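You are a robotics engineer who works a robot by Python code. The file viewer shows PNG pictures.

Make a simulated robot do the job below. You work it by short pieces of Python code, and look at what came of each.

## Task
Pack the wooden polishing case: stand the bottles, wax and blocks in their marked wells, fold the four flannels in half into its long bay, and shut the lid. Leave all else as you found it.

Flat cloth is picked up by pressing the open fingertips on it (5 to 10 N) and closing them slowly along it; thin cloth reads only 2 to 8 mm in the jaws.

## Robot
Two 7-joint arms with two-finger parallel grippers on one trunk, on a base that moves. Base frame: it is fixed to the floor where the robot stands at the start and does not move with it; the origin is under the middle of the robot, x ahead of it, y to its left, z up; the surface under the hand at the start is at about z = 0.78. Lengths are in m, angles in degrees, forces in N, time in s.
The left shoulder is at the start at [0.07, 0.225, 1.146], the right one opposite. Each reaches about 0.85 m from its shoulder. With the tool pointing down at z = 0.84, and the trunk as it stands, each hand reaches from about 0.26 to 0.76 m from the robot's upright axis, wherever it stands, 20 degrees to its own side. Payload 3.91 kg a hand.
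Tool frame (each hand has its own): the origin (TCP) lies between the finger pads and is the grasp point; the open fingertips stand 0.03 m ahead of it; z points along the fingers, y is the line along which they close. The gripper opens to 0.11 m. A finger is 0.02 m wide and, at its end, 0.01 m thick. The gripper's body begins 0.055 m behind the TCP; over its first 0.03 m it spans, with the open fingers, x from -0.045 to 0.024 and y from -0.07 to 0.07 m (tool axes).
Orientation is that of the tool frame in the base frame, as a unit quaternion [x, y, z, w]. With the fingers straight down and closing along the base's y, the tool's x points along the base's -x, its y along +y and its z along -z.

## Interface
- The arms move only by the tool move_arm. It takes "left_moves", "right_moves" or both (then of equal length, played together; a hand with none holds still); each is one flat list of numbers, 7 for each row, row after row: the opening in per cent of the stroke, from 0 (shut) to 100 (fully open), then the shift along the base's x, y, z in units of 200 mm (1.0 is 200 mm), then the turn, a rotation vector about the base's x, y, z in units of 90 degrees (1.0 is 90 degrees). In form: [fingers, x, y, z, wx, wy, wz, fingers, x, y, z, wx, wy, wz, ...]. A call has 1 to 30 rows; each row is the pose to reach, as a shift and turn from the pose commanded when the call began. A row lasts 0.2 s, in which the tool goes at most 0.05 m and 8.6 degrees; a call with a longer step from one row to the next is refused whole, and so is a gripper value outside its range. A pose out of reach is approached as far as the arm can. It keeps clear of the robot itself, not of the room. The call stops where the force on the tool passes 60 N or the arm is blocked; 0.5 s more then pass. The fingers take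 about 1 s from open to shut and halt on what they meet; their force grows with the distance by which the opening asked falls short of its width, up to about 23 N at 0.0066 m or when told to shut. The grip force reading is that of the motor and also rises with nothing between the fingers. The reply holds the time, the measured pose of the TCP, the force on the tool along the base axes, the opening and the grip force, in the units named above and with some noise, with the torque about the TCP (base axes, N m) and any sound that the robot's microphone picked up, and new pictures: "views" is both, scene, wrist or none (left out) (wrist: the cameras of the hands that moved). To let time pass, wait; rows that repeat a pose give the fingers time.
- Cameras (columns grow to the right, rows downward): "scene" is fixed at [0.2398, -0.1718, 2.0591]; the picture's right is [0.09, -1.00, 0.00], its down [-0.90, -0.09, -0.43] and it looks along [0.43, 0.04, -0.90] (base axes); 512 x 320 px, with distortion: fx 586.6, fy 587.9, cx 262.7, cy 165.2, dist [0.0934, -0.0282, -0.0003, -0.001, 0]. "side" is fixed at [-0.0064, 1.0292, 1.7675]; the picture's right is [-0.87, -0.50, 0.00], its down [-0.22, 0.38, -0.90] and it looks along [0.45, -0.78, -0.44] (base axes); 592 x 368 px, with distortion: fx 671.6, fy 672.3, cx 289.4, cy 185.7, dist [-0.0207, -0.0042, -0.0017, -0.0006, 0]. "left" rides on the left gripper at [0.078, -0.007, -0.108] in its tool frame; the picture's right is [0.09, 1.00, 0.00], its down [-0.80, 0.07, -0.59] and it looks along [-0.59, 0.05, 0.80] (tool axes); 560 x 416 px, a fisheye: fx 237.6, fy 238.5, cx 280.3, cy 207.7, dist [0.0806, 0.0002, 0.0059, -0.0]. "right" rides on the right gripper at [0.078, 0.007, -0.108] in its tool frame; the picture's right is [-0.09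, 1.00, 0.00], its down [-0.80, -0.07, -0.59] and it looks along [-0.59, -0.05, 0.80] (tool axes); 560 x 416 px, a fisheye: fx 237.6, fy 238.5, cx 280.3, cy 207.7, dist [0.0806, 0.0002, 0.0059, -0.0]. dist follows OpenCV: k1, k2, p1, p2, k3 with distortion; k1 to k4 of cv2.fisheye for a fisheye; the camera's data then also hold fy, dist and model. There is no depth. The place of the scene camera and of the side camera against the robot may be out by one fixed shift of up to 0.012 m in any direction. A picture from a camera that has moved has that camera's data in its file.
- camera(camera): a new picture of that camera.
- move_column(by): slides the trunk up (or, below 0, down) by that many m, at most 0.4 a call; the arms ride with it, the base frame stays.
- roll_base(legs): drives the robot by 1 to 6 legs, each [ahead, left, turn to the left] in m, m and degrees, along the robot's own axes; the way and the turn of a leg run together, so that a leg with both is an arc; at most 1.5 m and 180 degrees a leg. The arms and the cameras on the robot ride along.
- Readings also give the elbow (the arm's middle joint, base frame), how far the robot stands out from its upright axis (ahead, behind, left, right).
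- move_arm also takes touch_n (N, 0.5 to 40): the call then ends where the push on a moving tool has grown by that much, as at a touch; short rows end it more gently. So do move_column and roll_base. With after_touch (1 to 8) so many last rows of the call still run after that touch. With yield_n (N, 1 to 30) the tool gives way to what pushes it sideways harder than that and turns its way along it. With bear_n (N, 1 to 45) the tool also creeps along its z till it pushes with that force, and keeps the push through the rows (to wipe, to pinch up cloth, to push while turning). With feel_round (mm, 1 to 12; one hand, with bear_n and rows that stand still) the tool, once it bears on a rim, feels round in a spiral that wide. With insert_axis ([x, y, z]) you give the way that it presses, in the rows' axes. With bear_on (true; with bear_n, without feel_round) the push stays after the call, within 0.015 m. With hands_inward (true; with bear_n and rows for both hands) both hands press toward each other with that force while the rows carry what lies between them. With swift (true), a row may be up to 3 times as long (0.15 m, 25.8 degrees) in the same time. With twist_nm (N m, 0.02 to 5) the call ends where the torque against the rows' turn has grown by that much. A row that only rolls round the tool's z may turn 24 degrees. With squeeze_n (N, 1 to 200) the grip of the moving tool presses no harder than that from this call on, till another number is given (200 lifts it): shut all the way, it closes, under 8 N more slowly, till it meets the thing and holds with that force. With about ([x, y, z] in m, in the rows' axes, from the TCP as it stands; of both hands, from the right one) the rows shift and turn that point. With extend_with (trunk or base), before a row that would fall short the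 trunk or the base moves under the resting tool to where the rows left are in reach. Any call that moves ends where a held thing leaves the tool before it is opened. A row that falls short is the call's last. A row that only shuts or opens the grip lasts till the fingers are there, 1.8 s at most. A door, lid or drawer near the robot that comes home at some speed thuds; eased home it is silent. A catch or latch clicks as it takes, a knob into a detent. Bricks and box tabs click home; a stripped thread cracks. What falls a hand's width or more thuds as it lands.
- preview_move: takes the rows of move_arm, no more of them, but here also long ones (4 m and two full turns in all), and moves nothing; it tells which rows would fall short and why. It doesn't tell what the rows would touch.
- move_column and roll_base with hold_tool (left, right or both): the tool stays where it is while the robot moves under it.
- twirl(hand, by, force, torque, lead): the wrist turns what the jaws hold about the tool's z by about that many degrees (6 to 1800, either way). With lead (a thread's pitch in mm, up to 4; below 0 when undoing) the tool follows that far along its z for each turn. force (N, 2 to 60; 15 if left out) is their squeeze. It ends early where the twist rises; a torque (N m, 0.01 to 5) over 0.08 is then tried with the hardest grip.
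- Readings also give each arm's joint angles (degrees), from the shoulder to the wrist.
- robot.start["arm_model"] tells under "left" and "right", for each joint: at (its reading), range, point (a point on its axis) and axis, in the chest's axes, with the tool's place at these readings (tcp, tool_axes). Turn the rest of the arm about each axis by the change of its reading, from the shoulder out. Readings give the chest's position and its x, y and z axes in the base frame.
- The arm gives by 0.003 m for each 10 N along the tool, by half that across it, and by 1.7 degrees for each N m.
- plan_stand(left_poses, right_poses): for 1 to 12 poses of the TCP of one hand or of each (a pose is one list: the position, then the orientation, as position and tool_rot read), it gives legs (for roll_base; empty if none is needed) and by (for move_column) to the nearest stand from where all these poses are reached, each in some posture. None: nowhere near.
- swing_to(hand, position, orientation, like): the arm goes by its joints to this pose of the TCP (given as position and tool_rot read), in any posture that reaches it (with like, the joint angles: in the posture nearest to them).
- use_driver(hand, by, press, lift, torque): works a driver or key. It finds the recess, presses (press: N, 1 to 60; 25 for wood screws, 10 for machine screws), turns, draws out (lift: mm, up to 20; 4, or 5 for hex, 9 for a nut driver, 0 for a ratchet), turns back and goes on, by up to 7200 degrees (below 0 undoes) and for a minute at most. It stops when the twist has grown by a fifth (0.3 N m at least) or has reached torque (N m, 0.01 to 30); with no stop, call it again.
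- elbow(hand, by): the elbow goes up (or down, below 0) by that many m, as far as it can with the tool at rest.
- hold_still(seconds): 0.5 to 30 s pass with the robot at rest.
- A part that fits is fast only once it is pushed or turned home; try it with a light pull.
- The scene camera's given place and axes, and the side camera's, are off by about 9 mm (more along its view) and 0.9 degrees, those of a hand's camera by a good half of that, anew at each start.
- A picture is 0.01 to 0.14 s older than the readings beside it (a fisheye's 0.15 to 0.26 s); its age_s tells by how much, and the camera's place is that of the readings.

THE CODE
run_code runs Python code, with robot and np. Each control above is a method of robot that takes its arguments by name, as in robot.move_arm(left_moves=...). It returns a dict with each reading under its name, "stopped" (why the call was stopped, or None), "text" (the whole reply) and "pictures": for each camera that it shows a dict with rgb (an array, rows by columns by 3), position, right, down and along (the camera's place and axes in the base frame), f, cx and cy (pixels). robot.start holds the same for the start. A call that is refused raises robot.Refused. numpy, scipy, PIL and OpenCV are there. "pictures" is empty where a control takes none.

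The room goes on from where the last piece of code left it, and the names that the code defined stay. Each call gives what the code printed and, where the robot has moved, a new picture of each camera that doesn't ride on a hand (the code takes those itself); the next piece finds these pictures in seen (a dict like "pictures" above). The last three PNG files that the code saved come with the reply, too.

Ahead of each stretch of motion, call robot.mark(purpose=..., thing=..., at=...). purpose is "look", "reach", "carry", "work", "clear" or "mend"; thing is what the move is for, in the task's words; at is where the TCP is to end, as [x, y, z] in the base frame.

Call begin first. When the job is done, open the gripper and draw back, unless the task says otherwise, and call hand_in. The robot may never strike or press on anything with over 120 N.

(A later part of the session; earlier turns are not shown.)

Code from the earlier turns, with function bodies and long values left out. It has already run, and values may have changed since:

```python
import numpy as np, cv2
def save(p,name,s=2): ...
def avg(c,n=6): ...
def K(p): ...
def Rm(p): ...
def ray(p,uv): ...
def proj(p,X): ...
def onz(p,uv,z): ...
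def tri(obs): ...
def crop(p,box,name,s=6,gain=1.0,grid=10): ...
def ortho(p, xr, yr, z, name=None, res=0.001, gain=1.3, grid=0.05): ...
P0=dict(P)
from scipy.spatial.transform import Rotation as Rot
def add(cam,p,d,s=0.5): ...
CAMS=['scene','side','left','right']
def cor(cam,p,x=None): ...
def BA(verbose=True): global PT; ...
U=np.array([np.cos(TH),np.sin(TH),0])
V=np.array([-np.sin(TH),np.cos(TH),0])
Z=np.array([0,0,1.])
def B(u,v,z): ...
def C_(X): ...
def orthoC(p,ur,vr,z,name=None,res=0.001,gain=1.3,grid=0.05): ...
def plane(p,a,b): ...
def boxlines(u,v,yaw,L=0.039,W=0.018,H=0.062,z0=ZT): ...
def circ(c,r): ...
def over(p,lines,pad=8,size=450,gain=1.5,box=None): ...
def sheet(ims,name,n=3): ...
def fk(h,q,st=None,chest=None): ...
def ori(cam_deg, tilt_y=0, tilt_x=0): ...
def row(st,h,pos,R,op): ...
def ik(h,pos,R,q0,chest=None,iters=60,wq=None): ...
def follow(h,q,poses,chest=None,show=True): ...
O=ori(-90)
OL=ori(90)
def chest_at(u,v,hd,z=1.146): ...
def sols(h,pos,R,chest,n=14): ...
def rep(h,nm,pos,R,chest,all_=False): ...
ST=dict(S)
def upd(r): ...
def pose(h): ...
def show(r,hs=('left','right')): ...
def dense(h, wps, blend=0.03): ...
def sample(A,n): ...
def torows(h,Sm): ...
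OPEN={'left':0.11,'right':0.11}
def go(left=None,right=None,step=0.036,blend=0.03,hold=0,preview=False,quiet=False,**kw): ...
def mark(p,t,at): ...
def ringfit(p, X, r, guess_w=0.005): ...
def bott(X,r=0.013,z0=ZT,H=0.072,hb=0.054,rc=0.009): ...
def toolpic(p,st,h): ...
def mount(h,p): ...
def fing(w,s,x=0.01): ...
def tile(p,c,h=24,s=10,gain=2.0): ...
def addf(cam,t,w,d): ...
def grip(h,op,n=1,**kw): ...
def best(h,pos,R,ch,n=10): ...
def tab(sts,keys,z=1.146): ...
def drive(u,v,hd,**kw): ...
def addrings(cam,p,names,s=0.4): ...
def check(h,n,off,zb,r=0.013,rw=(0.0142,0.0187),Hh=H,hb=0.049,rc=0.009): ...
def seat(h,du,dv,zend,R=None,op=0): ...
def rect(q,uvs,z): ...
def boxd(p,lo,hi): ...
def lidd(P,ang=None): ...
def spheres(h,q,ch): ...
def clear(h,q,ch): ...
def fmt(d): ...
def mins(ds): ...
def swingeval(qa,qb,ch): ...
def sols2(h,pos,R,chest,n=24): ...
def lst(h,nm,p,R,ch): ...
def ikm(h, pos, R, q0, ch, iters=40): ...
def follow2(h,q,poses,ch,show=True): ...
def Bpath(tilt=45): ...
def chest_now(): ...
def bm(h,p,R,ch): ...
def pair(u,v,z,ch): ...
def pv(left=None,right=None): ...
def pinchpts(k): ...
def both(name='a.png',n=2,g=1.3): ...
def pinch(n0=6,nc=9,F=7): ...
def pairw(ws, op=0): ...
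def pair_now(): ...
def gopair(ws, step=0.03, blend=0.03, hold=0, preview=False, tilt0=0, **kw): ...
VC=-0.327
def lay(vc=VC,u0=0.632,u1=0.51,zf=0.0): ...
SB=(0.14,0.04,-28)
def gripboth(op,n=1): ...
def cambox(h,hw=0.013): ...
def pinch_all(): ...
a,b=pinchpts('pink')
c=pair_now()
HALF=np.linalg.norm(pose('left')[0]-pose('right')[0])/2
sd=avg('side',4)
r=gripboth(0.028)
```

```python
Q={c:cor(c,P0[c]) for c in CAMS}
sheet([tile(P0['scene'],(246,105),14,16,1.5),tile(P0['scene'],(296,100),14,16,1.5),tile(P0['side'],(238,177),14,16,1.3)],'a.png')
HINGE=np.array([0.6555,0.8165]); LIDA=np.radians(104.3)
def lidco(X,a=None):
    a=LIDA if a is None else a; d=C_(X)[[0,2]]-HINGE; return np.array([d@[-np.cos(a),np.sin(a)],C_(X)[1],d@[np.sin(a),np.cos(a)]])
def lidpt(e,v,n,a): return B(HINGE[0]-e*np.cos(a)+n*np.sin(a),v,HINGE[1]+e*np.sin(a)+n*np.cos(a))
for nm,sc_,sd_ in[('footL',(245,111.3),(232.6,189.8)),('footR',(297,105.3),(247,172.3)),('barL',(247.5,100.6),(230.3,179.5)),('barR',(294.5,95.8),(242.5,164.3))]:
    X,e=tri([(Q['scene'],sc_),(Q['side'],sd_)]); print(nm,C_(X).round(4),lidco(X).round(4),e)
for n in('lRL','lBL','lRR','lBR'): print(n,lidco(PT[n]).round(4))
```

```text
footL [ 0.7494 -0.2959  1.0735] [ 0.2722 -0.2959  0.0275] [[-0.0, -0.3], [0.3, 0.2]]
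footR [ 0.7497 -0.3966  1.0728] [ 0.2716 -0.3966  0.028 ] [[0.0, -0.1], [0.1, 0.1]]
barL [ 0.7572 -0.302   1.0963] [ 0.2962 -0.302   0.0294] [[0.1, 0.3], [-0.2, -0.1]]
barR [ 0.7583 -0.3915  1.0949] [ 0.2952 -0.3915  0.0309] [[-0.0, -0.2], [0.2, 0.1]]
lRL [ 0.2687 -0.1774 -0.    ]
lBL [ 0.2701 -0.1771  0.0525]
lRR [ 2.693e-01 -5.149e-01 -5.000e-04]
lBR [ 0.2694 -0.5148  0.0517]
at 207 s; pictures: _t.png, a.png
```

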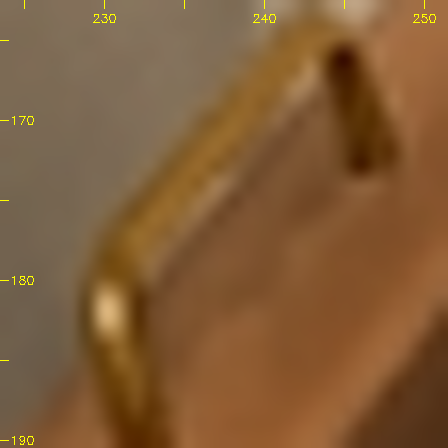

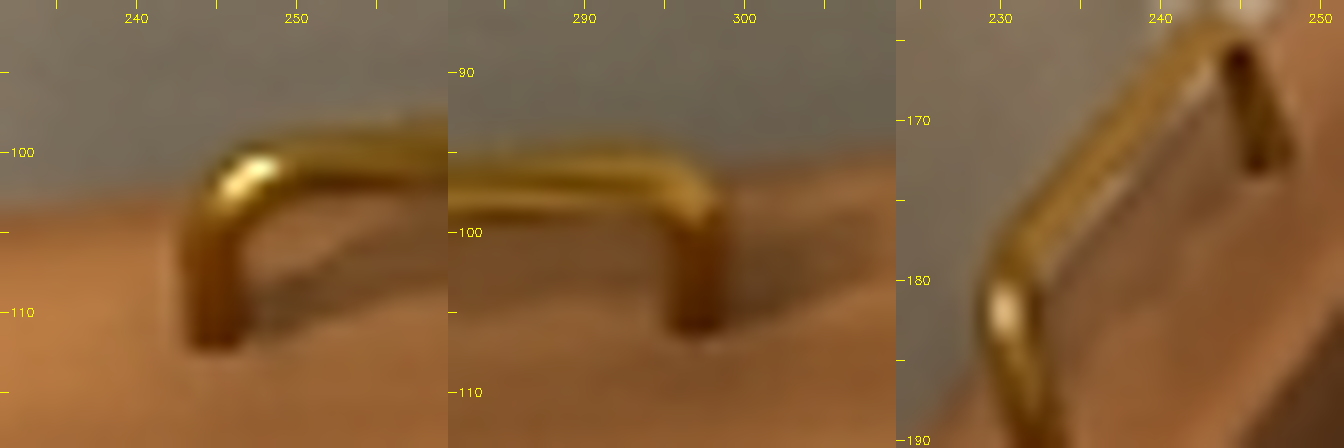

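```python
EB,NB,VB=0.296,0.029,-0.346
def pitchO(p): return Rot.from_rotvec(-V*np.radians(p))*O
def lidpose(adeg,p0=16,p1=55,back=0.019):
    p=p0+(p1-p0)*(104.3-adeg)/104.3; R=pitchO(p); return lidpt(EB,VB,NB,np.radians(adeg))-R.apply([0,0,back]),R
print(C_(pitchO(30).apply([0,0,1])))
for st in[(0.13,0.11,-15),(0.13,0.11,-8),(0.13,0.11,-22),(0.10,0.11,-12),(0.145,0.042,-26.5)]:
    ch=chest_at(*st,1.306); p,R=lidpose(104.3)
    ps=[('lift',B(0.55,-0.33,1.0),O),('pre',p-R.apply([0,0,0.05]),R)]+[('%d'%a,*lidpose(a)) for a in(104.3,80,55,30,15,0)]
    q=np.array(ST['right_joint angles']); o=[]; w=[]
    for x in ps:
        q,out=follow2('right',q,[x],ch,False); o.append(int(out[0][1])); w.append(round(C_(fk('right',q,chest=ch)[2][3])[1],2))
    print(st,o,w,q.round(0))
```

```text
[ 5.00000000e-01  4.03231170e-17 -8.66025404e-01]
(0.13, 0.11, -15) [16, 15, 17, 21, 21, 11, 15, 27] [np.float64(-0.38), np.float64(-0.28), np.float64(-0.27), np.float64(-0.4), np.float64(-0.42), np.float64(-0.38), np.float64(-0.41), np.float64(-0.41)] [ -4.  88. -76. 108.  43.  -2. -23.]
(0.13, 0.11, -8) [13, 12, 18, 17, 17, 9, 14, 27] [np.float64(-0.39), np.float64(-0.31), np.float64(-0.3), np.float64(-0.41), np.float64(-0.4), np.float64(-0.37), np.float64(-0.41), np.float64(-0.42)] [ -7.  90. -85. 107.  55.  -3. -19.]
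(0.13, 0.11, -22) [17, 4, 0, 23, 26, 14, 17, 27] [np.float64(-0.36), np.float64(-0.22), np.float64(-0.22), np.float64(-0.38), np.float64(-0.42), np.float64(-0.39), np.float64(-0.4), np.float64(-0.4)] [  5.  85. -75. 108.  31.  -1. -27.]
(0.1, 0.11, -12) [16, 10, 7, 20, 23, 13, 16, 27] [np.float64(-0.37), np.float64(-0.24), np.float64(-0.23), np.float64(-0.39), np.float64(-0.42), np.float64(-0.39), np.float64(-0.41), np.float64(-0.42)] [ -2.  88. -77. 108.  43.  -4. -21.]
(0.145, 0.042, -26.5) [19, 18, 15, 25, 19, 6, 9, 20] [np.float64(-0.41), np.float64(-0.29), np.float64(-0.28), np.float64(-0.43), np.float64(-0.49), np.float64(-0.46), np.float64(-0.46), np.float64(-0.45)] [  5.  79. -77. 115.  31.  -8. -37.]
at 207 s; pictures: none, as the robot has not moved
```

```python
pl_,_=pose('left'); pr_,_=pose('right')
r=go(left=[(pl_+Z*0.08,OL,0.028),(B(0.50,0.03,0.97),ori(80),0.06)],right=[(pr_+Z*0.08,O,0.028),(B(0.52,-0.38,1.03),ori(-100),0.026)],step=0.034,blend=0.02)
def lidpose(adeg,back=0.019):
    s=(104.3-adeg)/104.3; R=pitchO(16+37*s*abs(s)); return lidpt(EB,VB,NB,np.radians(adeg))-R.apply([0,0,back]),R
G,RG=lidpose(104.3); mark('reach','lid',G)
A,Bb=both('b.png',4)
r=drive(0.13,0.11,-13)
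PRE=G-RG.apply([0,0,0.045])
print(pv(None,[(B(0.62,-0.32,1.15),pitchO(10)),(PRE,RG)]+[lidpose(a) for a in(104.3,90,75,60,45,30,15,0)]))
A2,Bb2=both('a.png',4)
```

```text
t 210.2 stopped: None base [0.13, 0.0756, -12.4] chest z 1.3047
  left uvz [0.5007 0.0294 0.9706] x [ 0.174  0.985 -0.009] z [ 0.001 -0.009 -1.   ] op 0.0603 grip 0.0 F [0.2, 0.7, -0.7] 
     q [100.5, 43.2, -117.6, 131.2, -69.0, -7.8, 101.3] elb [0.596 0.282 1.338]
  right uvz [ 0.5202 -0.3792  1.0307] x [-0.173 -0.985  0.003] z [ 0.002 -0.003 -1.   ] op 0.0253 grip 0.0 F [0.1, -0.4, -0.2] 
     q [107.5, 37.0, -117.3, 91.4, -72.9, 13.1, 36.4] elb [ 0.245 -0.447  1.372]
   ["left joints allow a turn about the tool's z of: [280.0, -70.0]", "right joints allow a turn about the tool's z of: [140.0, -220.0]"]
leg [-0.037  0.06 ] 13.6
t 211.9 stopped: None base [0.0962, 0.1436, 1.6] chest z 1.3047
  left uvz [0.48   0.1855 0.9702] x [-0.064  0.998 -0.006] z [ 0.002 -0.006 -1.   ] op 0.0603 grip 0.1 F [1.3, 0.2, -1.1] 
     q [100.4, 42.9, -117.6, 130.9, -69.3, -7.6, 101.4] elb [0.514 0.45  1.338]
  right uvz [ 0.595  -0.2068  1.0319] x [ 0.064 -0.998  0.005] z [ 0.007 -0.005 -1.   ] op 0.0253 grip 0.1 F [0.0, 0.4, -1.5] 
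     q [107.6, 37.0, -117.3, 91.4, -72.9, 13.0, 36.5] elb [ 0.344 -0.34   1.372]
base uv [0.128 0.116 0.   ]
every row is in reach
at 212 s; pictures: scene, side, b.png, a.png
```

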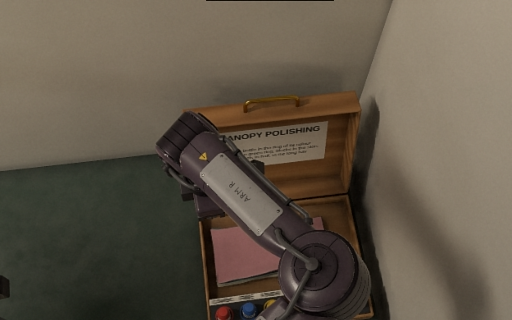

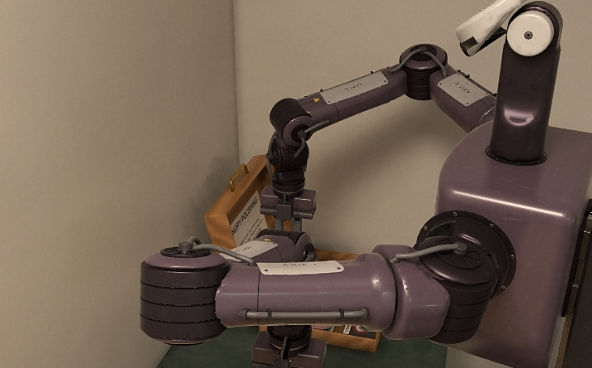

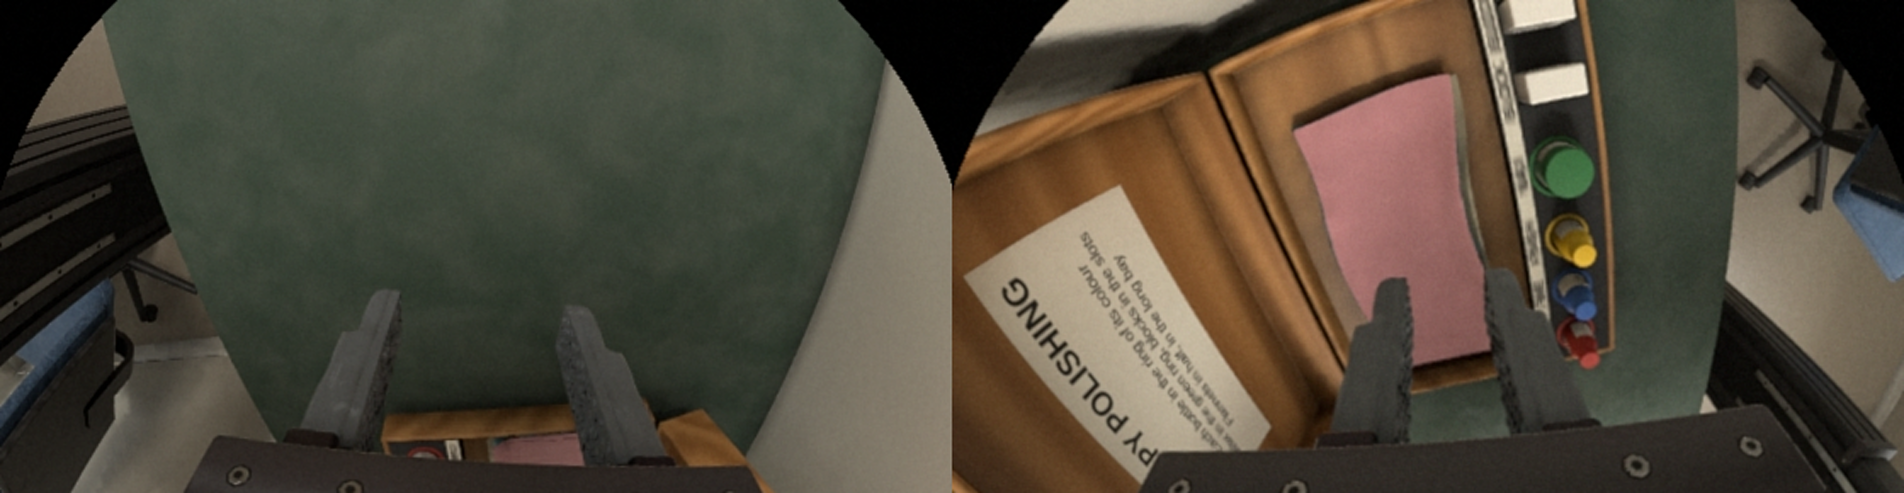

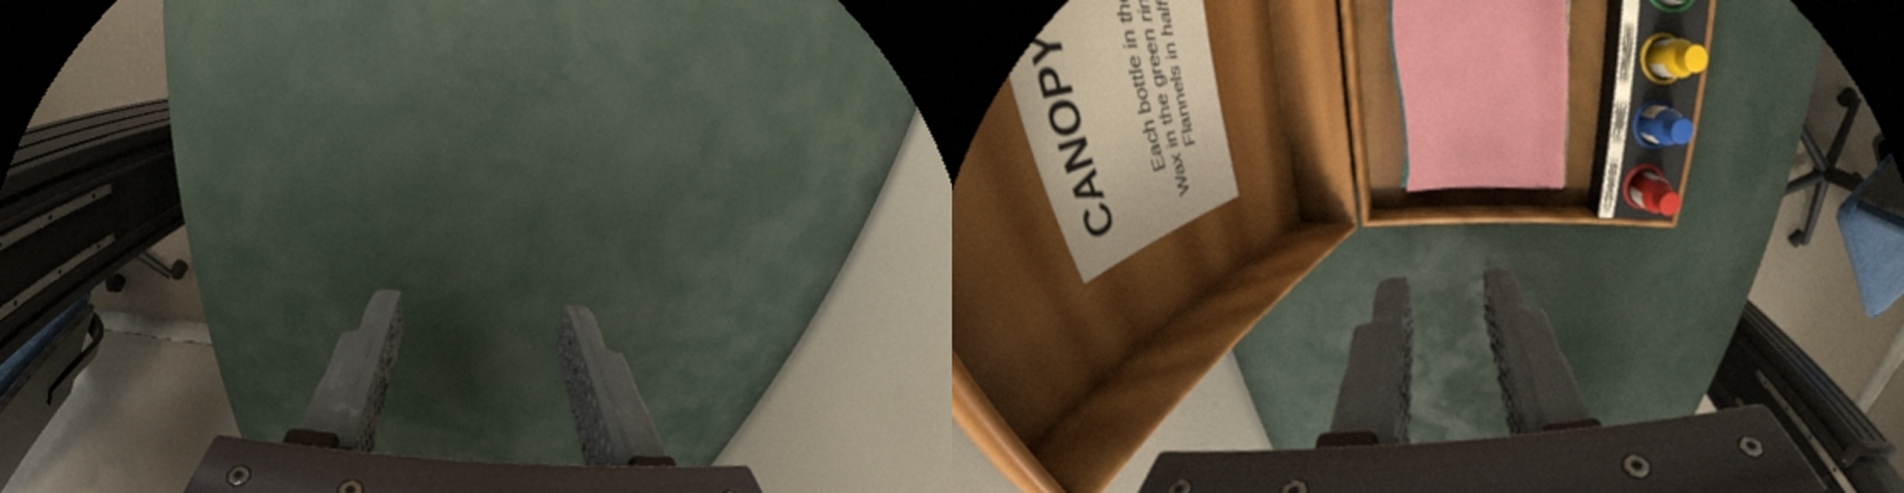

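```python
r=go(right=[(B(0.62,-0.30,1.165),pitchO(8),0.027),(PRE+Z*0.008-U*0.02,RG,0.027),(PRE,RG,0.027)],step=0.034,blend=0.016)
R30=avg('right',4); qr=cor('right',R30)
bar=[np.array([lidpt(e,v,NB,LIDA) for e,v in[(0.27,-0.296),(0.296,-0.296),(0.296,-0.33),(0.296,-0.36),(0.296,-0.396),(0.27,-0.396)]])]
sheet([over(qr,bar,size=800,pad=30,gain=1.3)],'a.png',1)
```

```text
t 214.9 stopped: None base [0.0962, 0.1435, 1.6] chest z 1.3052
  right uvz [ 0.7392 -0.3482  1.1563] x [ 0.002 -1.     0.   ] z [ 0.274  0.    -0.962] op 0.0253 grip 0.0 F [0.3, 0.3, -1.4] 
     q [114.1, 26.3, -127.0, 48.2, -67.3, 30.6, 12.7] elb [ 0.37  -0.296  1.407]
   ["right joints allow a turn about the tool's z of: [170.0, -200.0]"]
at 215 s; pictures: scene, side, a.png
```

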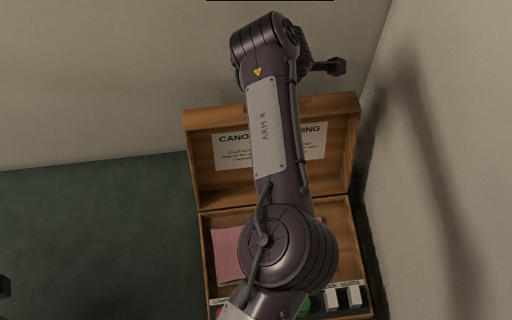

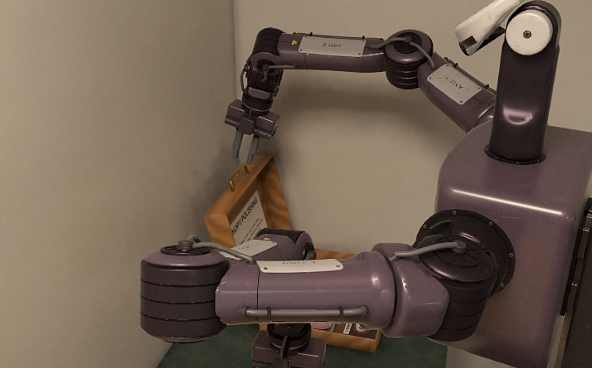

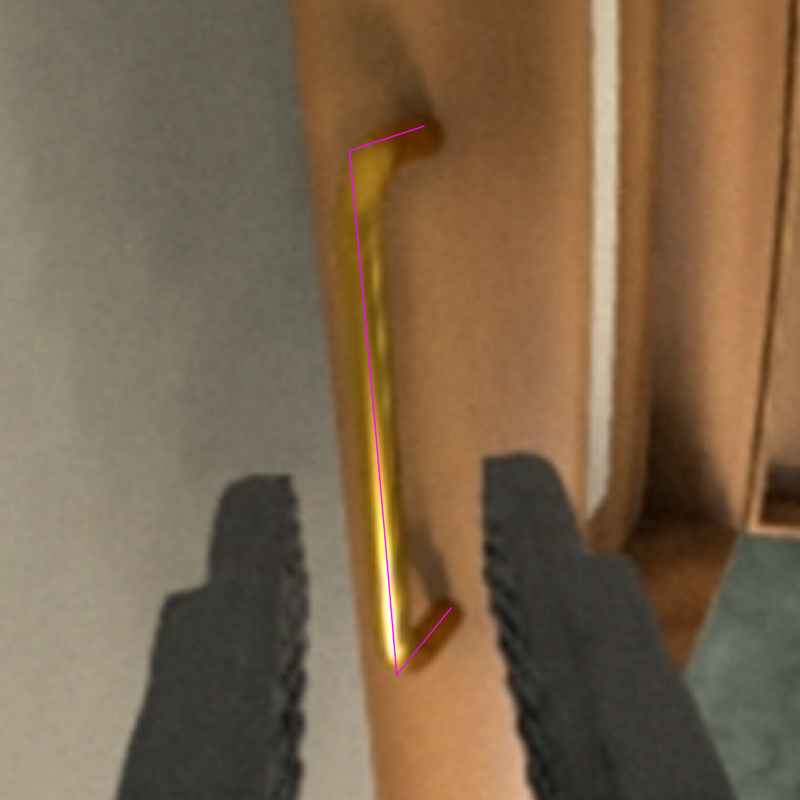

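```python
r=go(right=[(G,RG,0.027)],step=0.02,quiet=True)
r=grip('right',0,squeeze_n=9); show(r,['right'])
def arc(a0,a1,n,**kw):
    t=np.arange(1,n+1)/n; s=0.5*t+0.5*(3*t**2-2*t**3); rows=[]
    for a in a0+(a1-a0)*s: rows+=row(ST,'right',*lidpose(a),0)
    rows=[float(x) for x in rows]; tx=robot.preview_move(right_moves=rows)['text']
    if tx!='every row is in reach': print(tx); return None
    r=upd(robot.move_arm(right_moves=rows,**kw)); show(r,['right']); return r
if 0.004<r['right_opening']<0.012:
    mark('work','lid',lidpose(0)[0])
    r=arc(104.3,65,11)
R31=avg('right',2); save(R31,'a.png')
```

```text
t 217.7 stopped: None base [0.0962, 0.1435, 1.6] chest z 1.3052
  right uvz [ 0.752  -0.3459  1.1153] x [-0.004 -1.     0.   ] z [ 0.279 -0.001 -0.96 ] op 0.0078 grip 8.0 F [0.6, 0.9, 0.9] 
     q [108.7, 25.0, -126.1, 45.4, -63.4, 28.8, 13.9] elb [ 0.382 -0.293  1.384]
   ["right joints allow a turn about the tool's z of: [180.0, -200.0]"]
t 220.3 stopped: None base [0.0962, 0.1435, 1.6] chest z 1.3046
  right uvz [ 0.5478 -0.3463  1.1129] x [ 0.003 -1.    -0.003] z [ 0.363  0.004 -0.932] op 0.0078 grip 7.9 F [0.8, 0.0, -0.9] 
     q [124.1, 73.3, -119.1, 108.3, -70.5, 2.5, 21.5] elb [ 0.171 -0.418  1.354]
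   ["right joints allow a turn about the tool's z of: [150.0, -190.0]"]
at 220 s; pictures: scene, side, a.png
```

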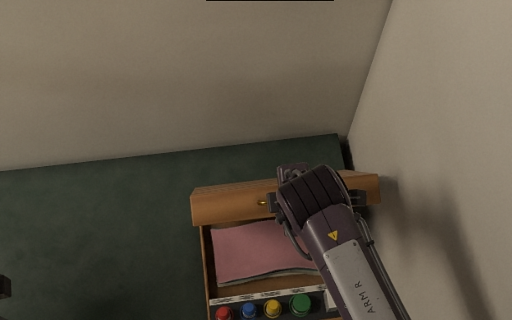

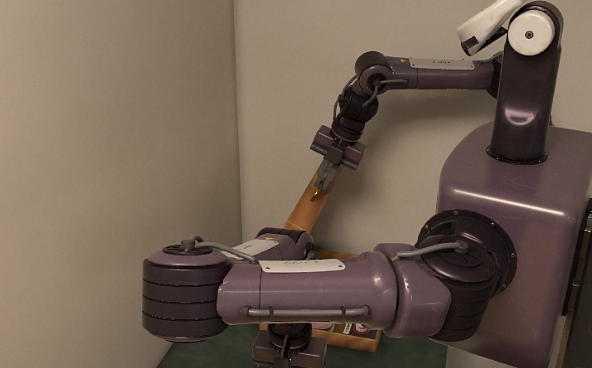

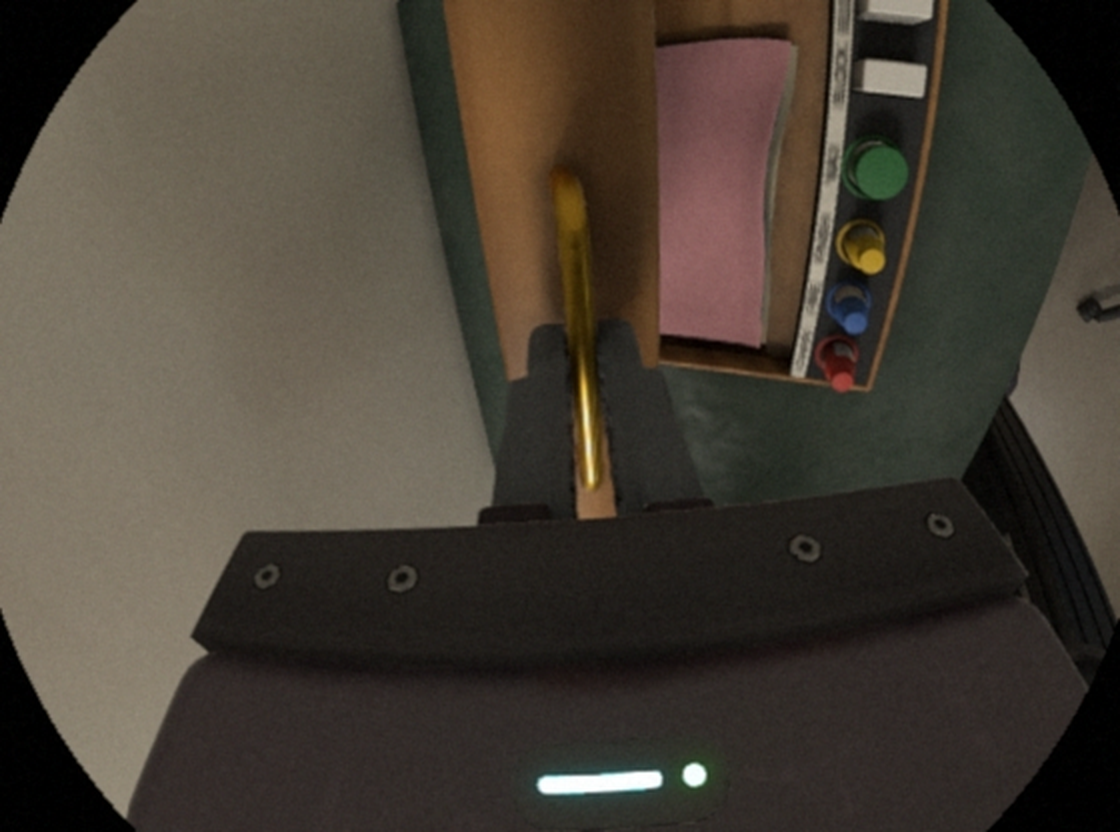

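```python
r=arc(65,4,17)
R32=avg('right',2); save(R32,'b.png')
if r and not r['stopped'] and np.linalg.norm(r['right_ft_force'])<10:
    r=arc(4,-1.5,6,touch_n=7)
R33=avg('right',3); save(R33,'a.png')
```

```text
t 224.2 stopped: None base [0.0962, 0.1435, 1.6] chest z 1.3053
  right uvz [ 0.3485 -0.346   0.8792] x [ 0.001 -1.     0.005] z [ 0.766 -0.002 -0.643] op 0.0078 grip 7.7 F [1.7, -0.4, -2.6] 
     q [75.4, 103.0, -146.7, 117.1, 27.0, -2.7, -27.6] elb [ 0.022 -0.398  1.304]
   ["right joints allow a turn about the tool's z of: [200.0, -140.0]"]
t 226.0 stopped: stopped in row 6 (right hand): the force on the tool changed by as much as was asked; the commanded pose now lies on the row's line, as far along as the tool got base [0.0962, 0.1435, 1.6] chest z 1.3053
  right uvz [ 0.345  -0.346   0.8586] x [ 0.006 -1.     0.002] z [ 0.805  0.003 -0.593] op 0.0078 grip 7.4 F [2.9, -1.0, -4.2] 
     q [64.1, 91.2, -146.8, 110.3, 44.5, -2.6, -22.7] elb [ 0.076 -0.415  1.288]
   ["right joints allow a turn about the tool's z of: [190.0, -150.0]", 'heard: thud', "stopped in row 6 (right hand): the force on the tool changed by as much as was asked; the commanded pose now lies on the row's line, as far along as the tool got"]
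at 226 s; pictures: scene, side, b.png, a.png
```

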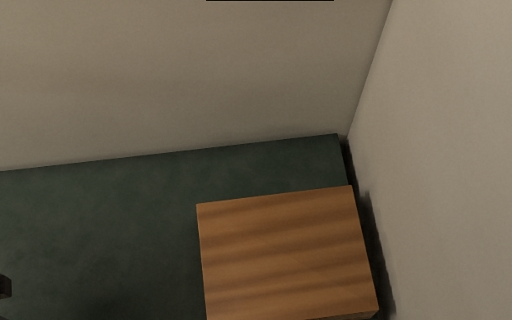

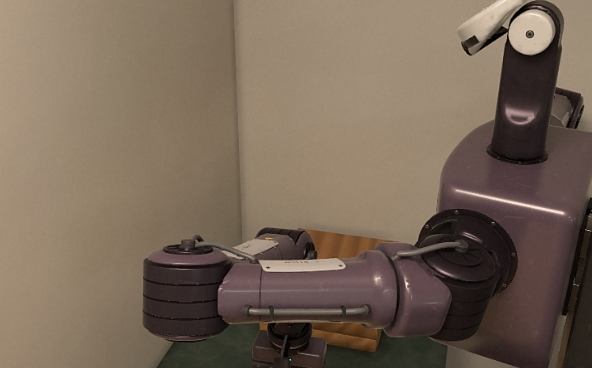

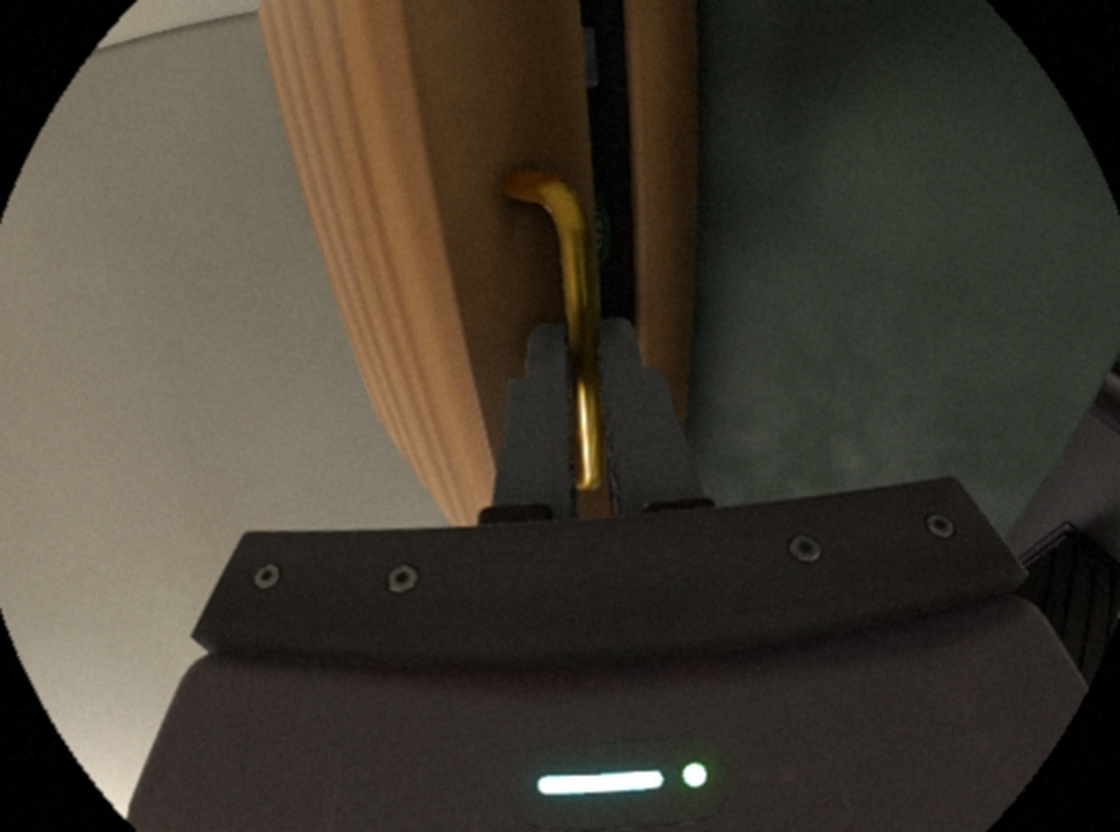

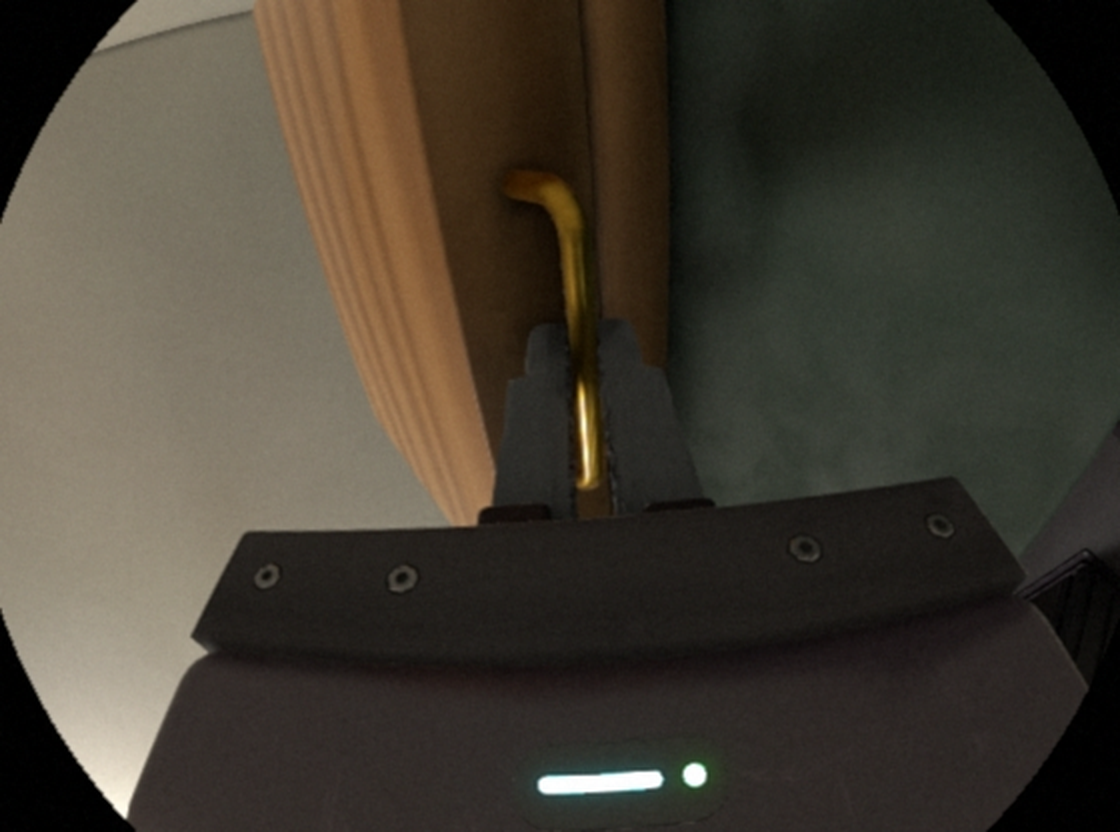

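```python
t,R=pose('right'); zt=R.apply([0,0,1]); END=B(0.33,-0.33,0.97)
mark('clear','lid',END)
w=[(t-zt*0.03,R,0.022),(END,pitchO(30),0.09)]
print(pv(None,[(a,b) for a,b,_ in w]))
r=grip('right',0.021); show(r,['right'])
R34=avg('right',4); save(R34,'b.png')
r=go(right=w,step=0.03,blend=0.012)
R35=avg('right',4); save(R35,'a.png')
sd=avg('side',6); crop(sd,(235,220,420,368),'c.png',6,1.4,10)
```

```text
every row is in reach
t 227.4 stopped: None base [0.0961, 0.1435, 1.6] chest z 1.3054
  right uvz [ 0.3456 -0.346   0.8587] x [-0.003 -1.    -0.008] z [ 0.806  0.003 -0.593] op 0.0209 grip 0.0 F [-0.6, -2.2, -2.7] 
     q [64.1, 91.1, -146.7, 110.3, 44.5, -2.8, -21.9] elb [ 0.076 -0.415  1.288]
   ["right joints allow a turn about the tool's z of: [190.0, -150.0]"]
t 229.4 stopped: None base [0.0962, 0.1435, 1.6] chest z 1.3051
  right uvz [ 0.33   -0.3304  0.97  ] x [ 0.006 -1.     0.003] z [ 0.498  0.    -0.867] op 0.09 grip 0.0 F [1.2, 0.2, -2.4] 
     q [52.0, 120.6, -96.3, 137.7, -17.8, -11.0, -9.6] elb [-0.02  -0.36   1.387]
   ["right joints allow a turn about the tool's z of: [190.0, -170.0]"]
at 229 s; pictures: scene, side, b.png, a.png, c.png
```

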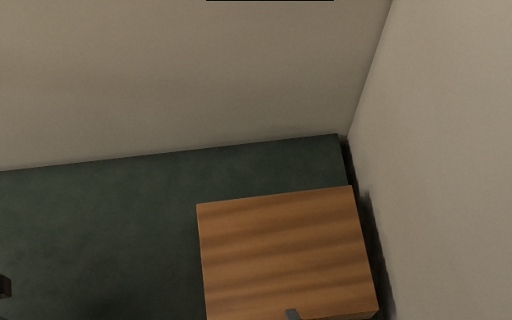

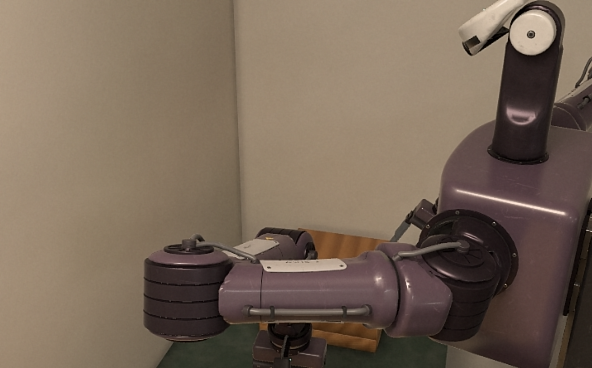

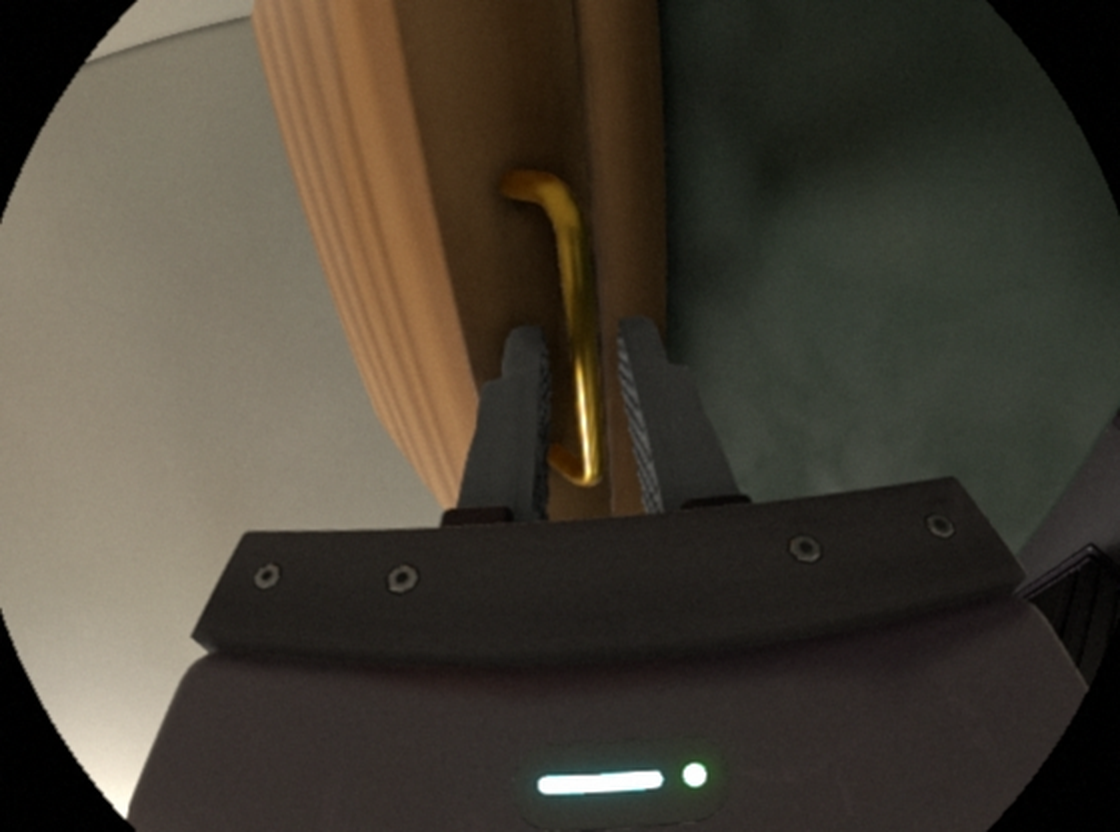

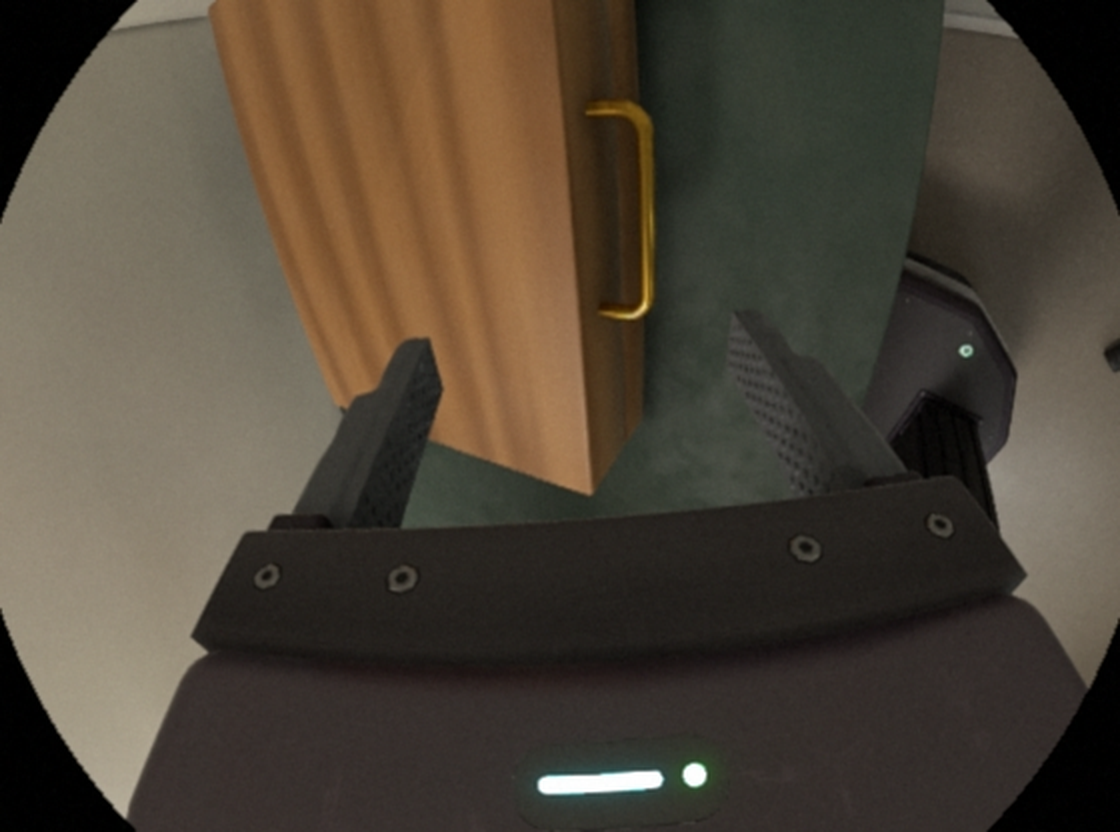

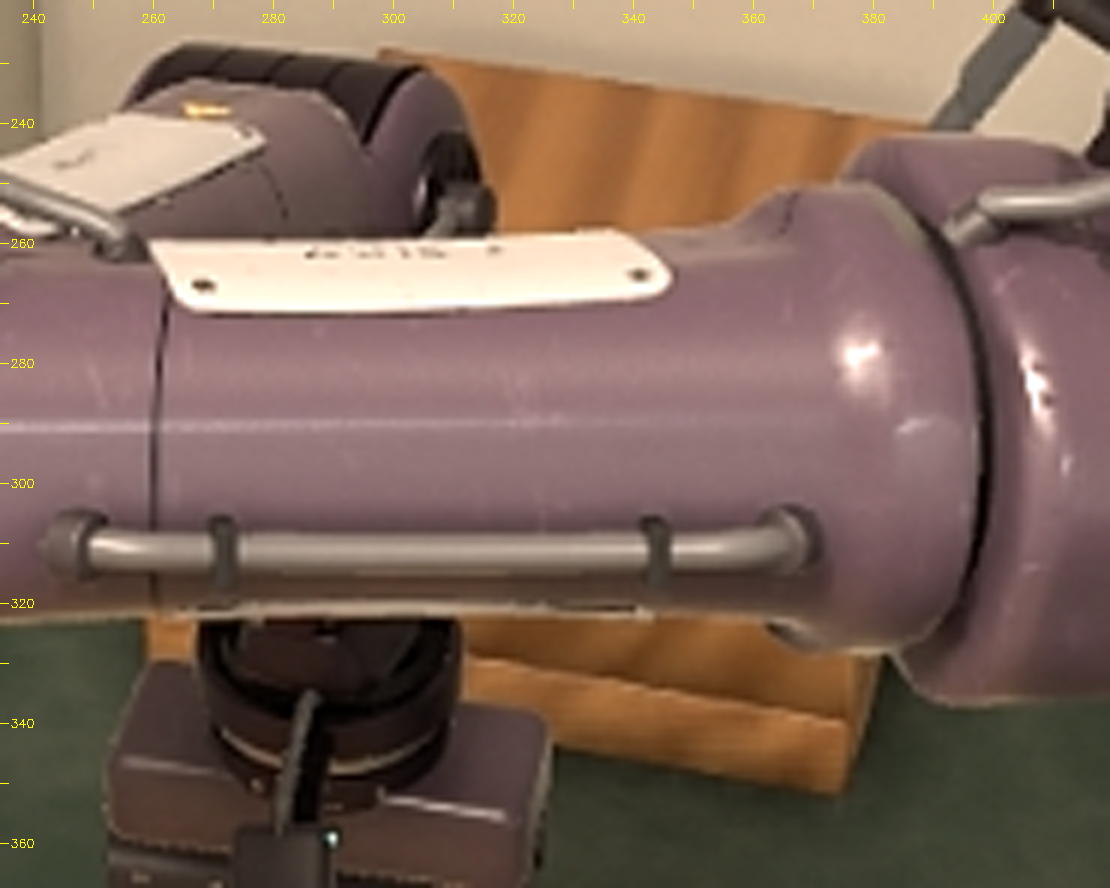

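Request:
hand_in()

```text
Handed in.
```

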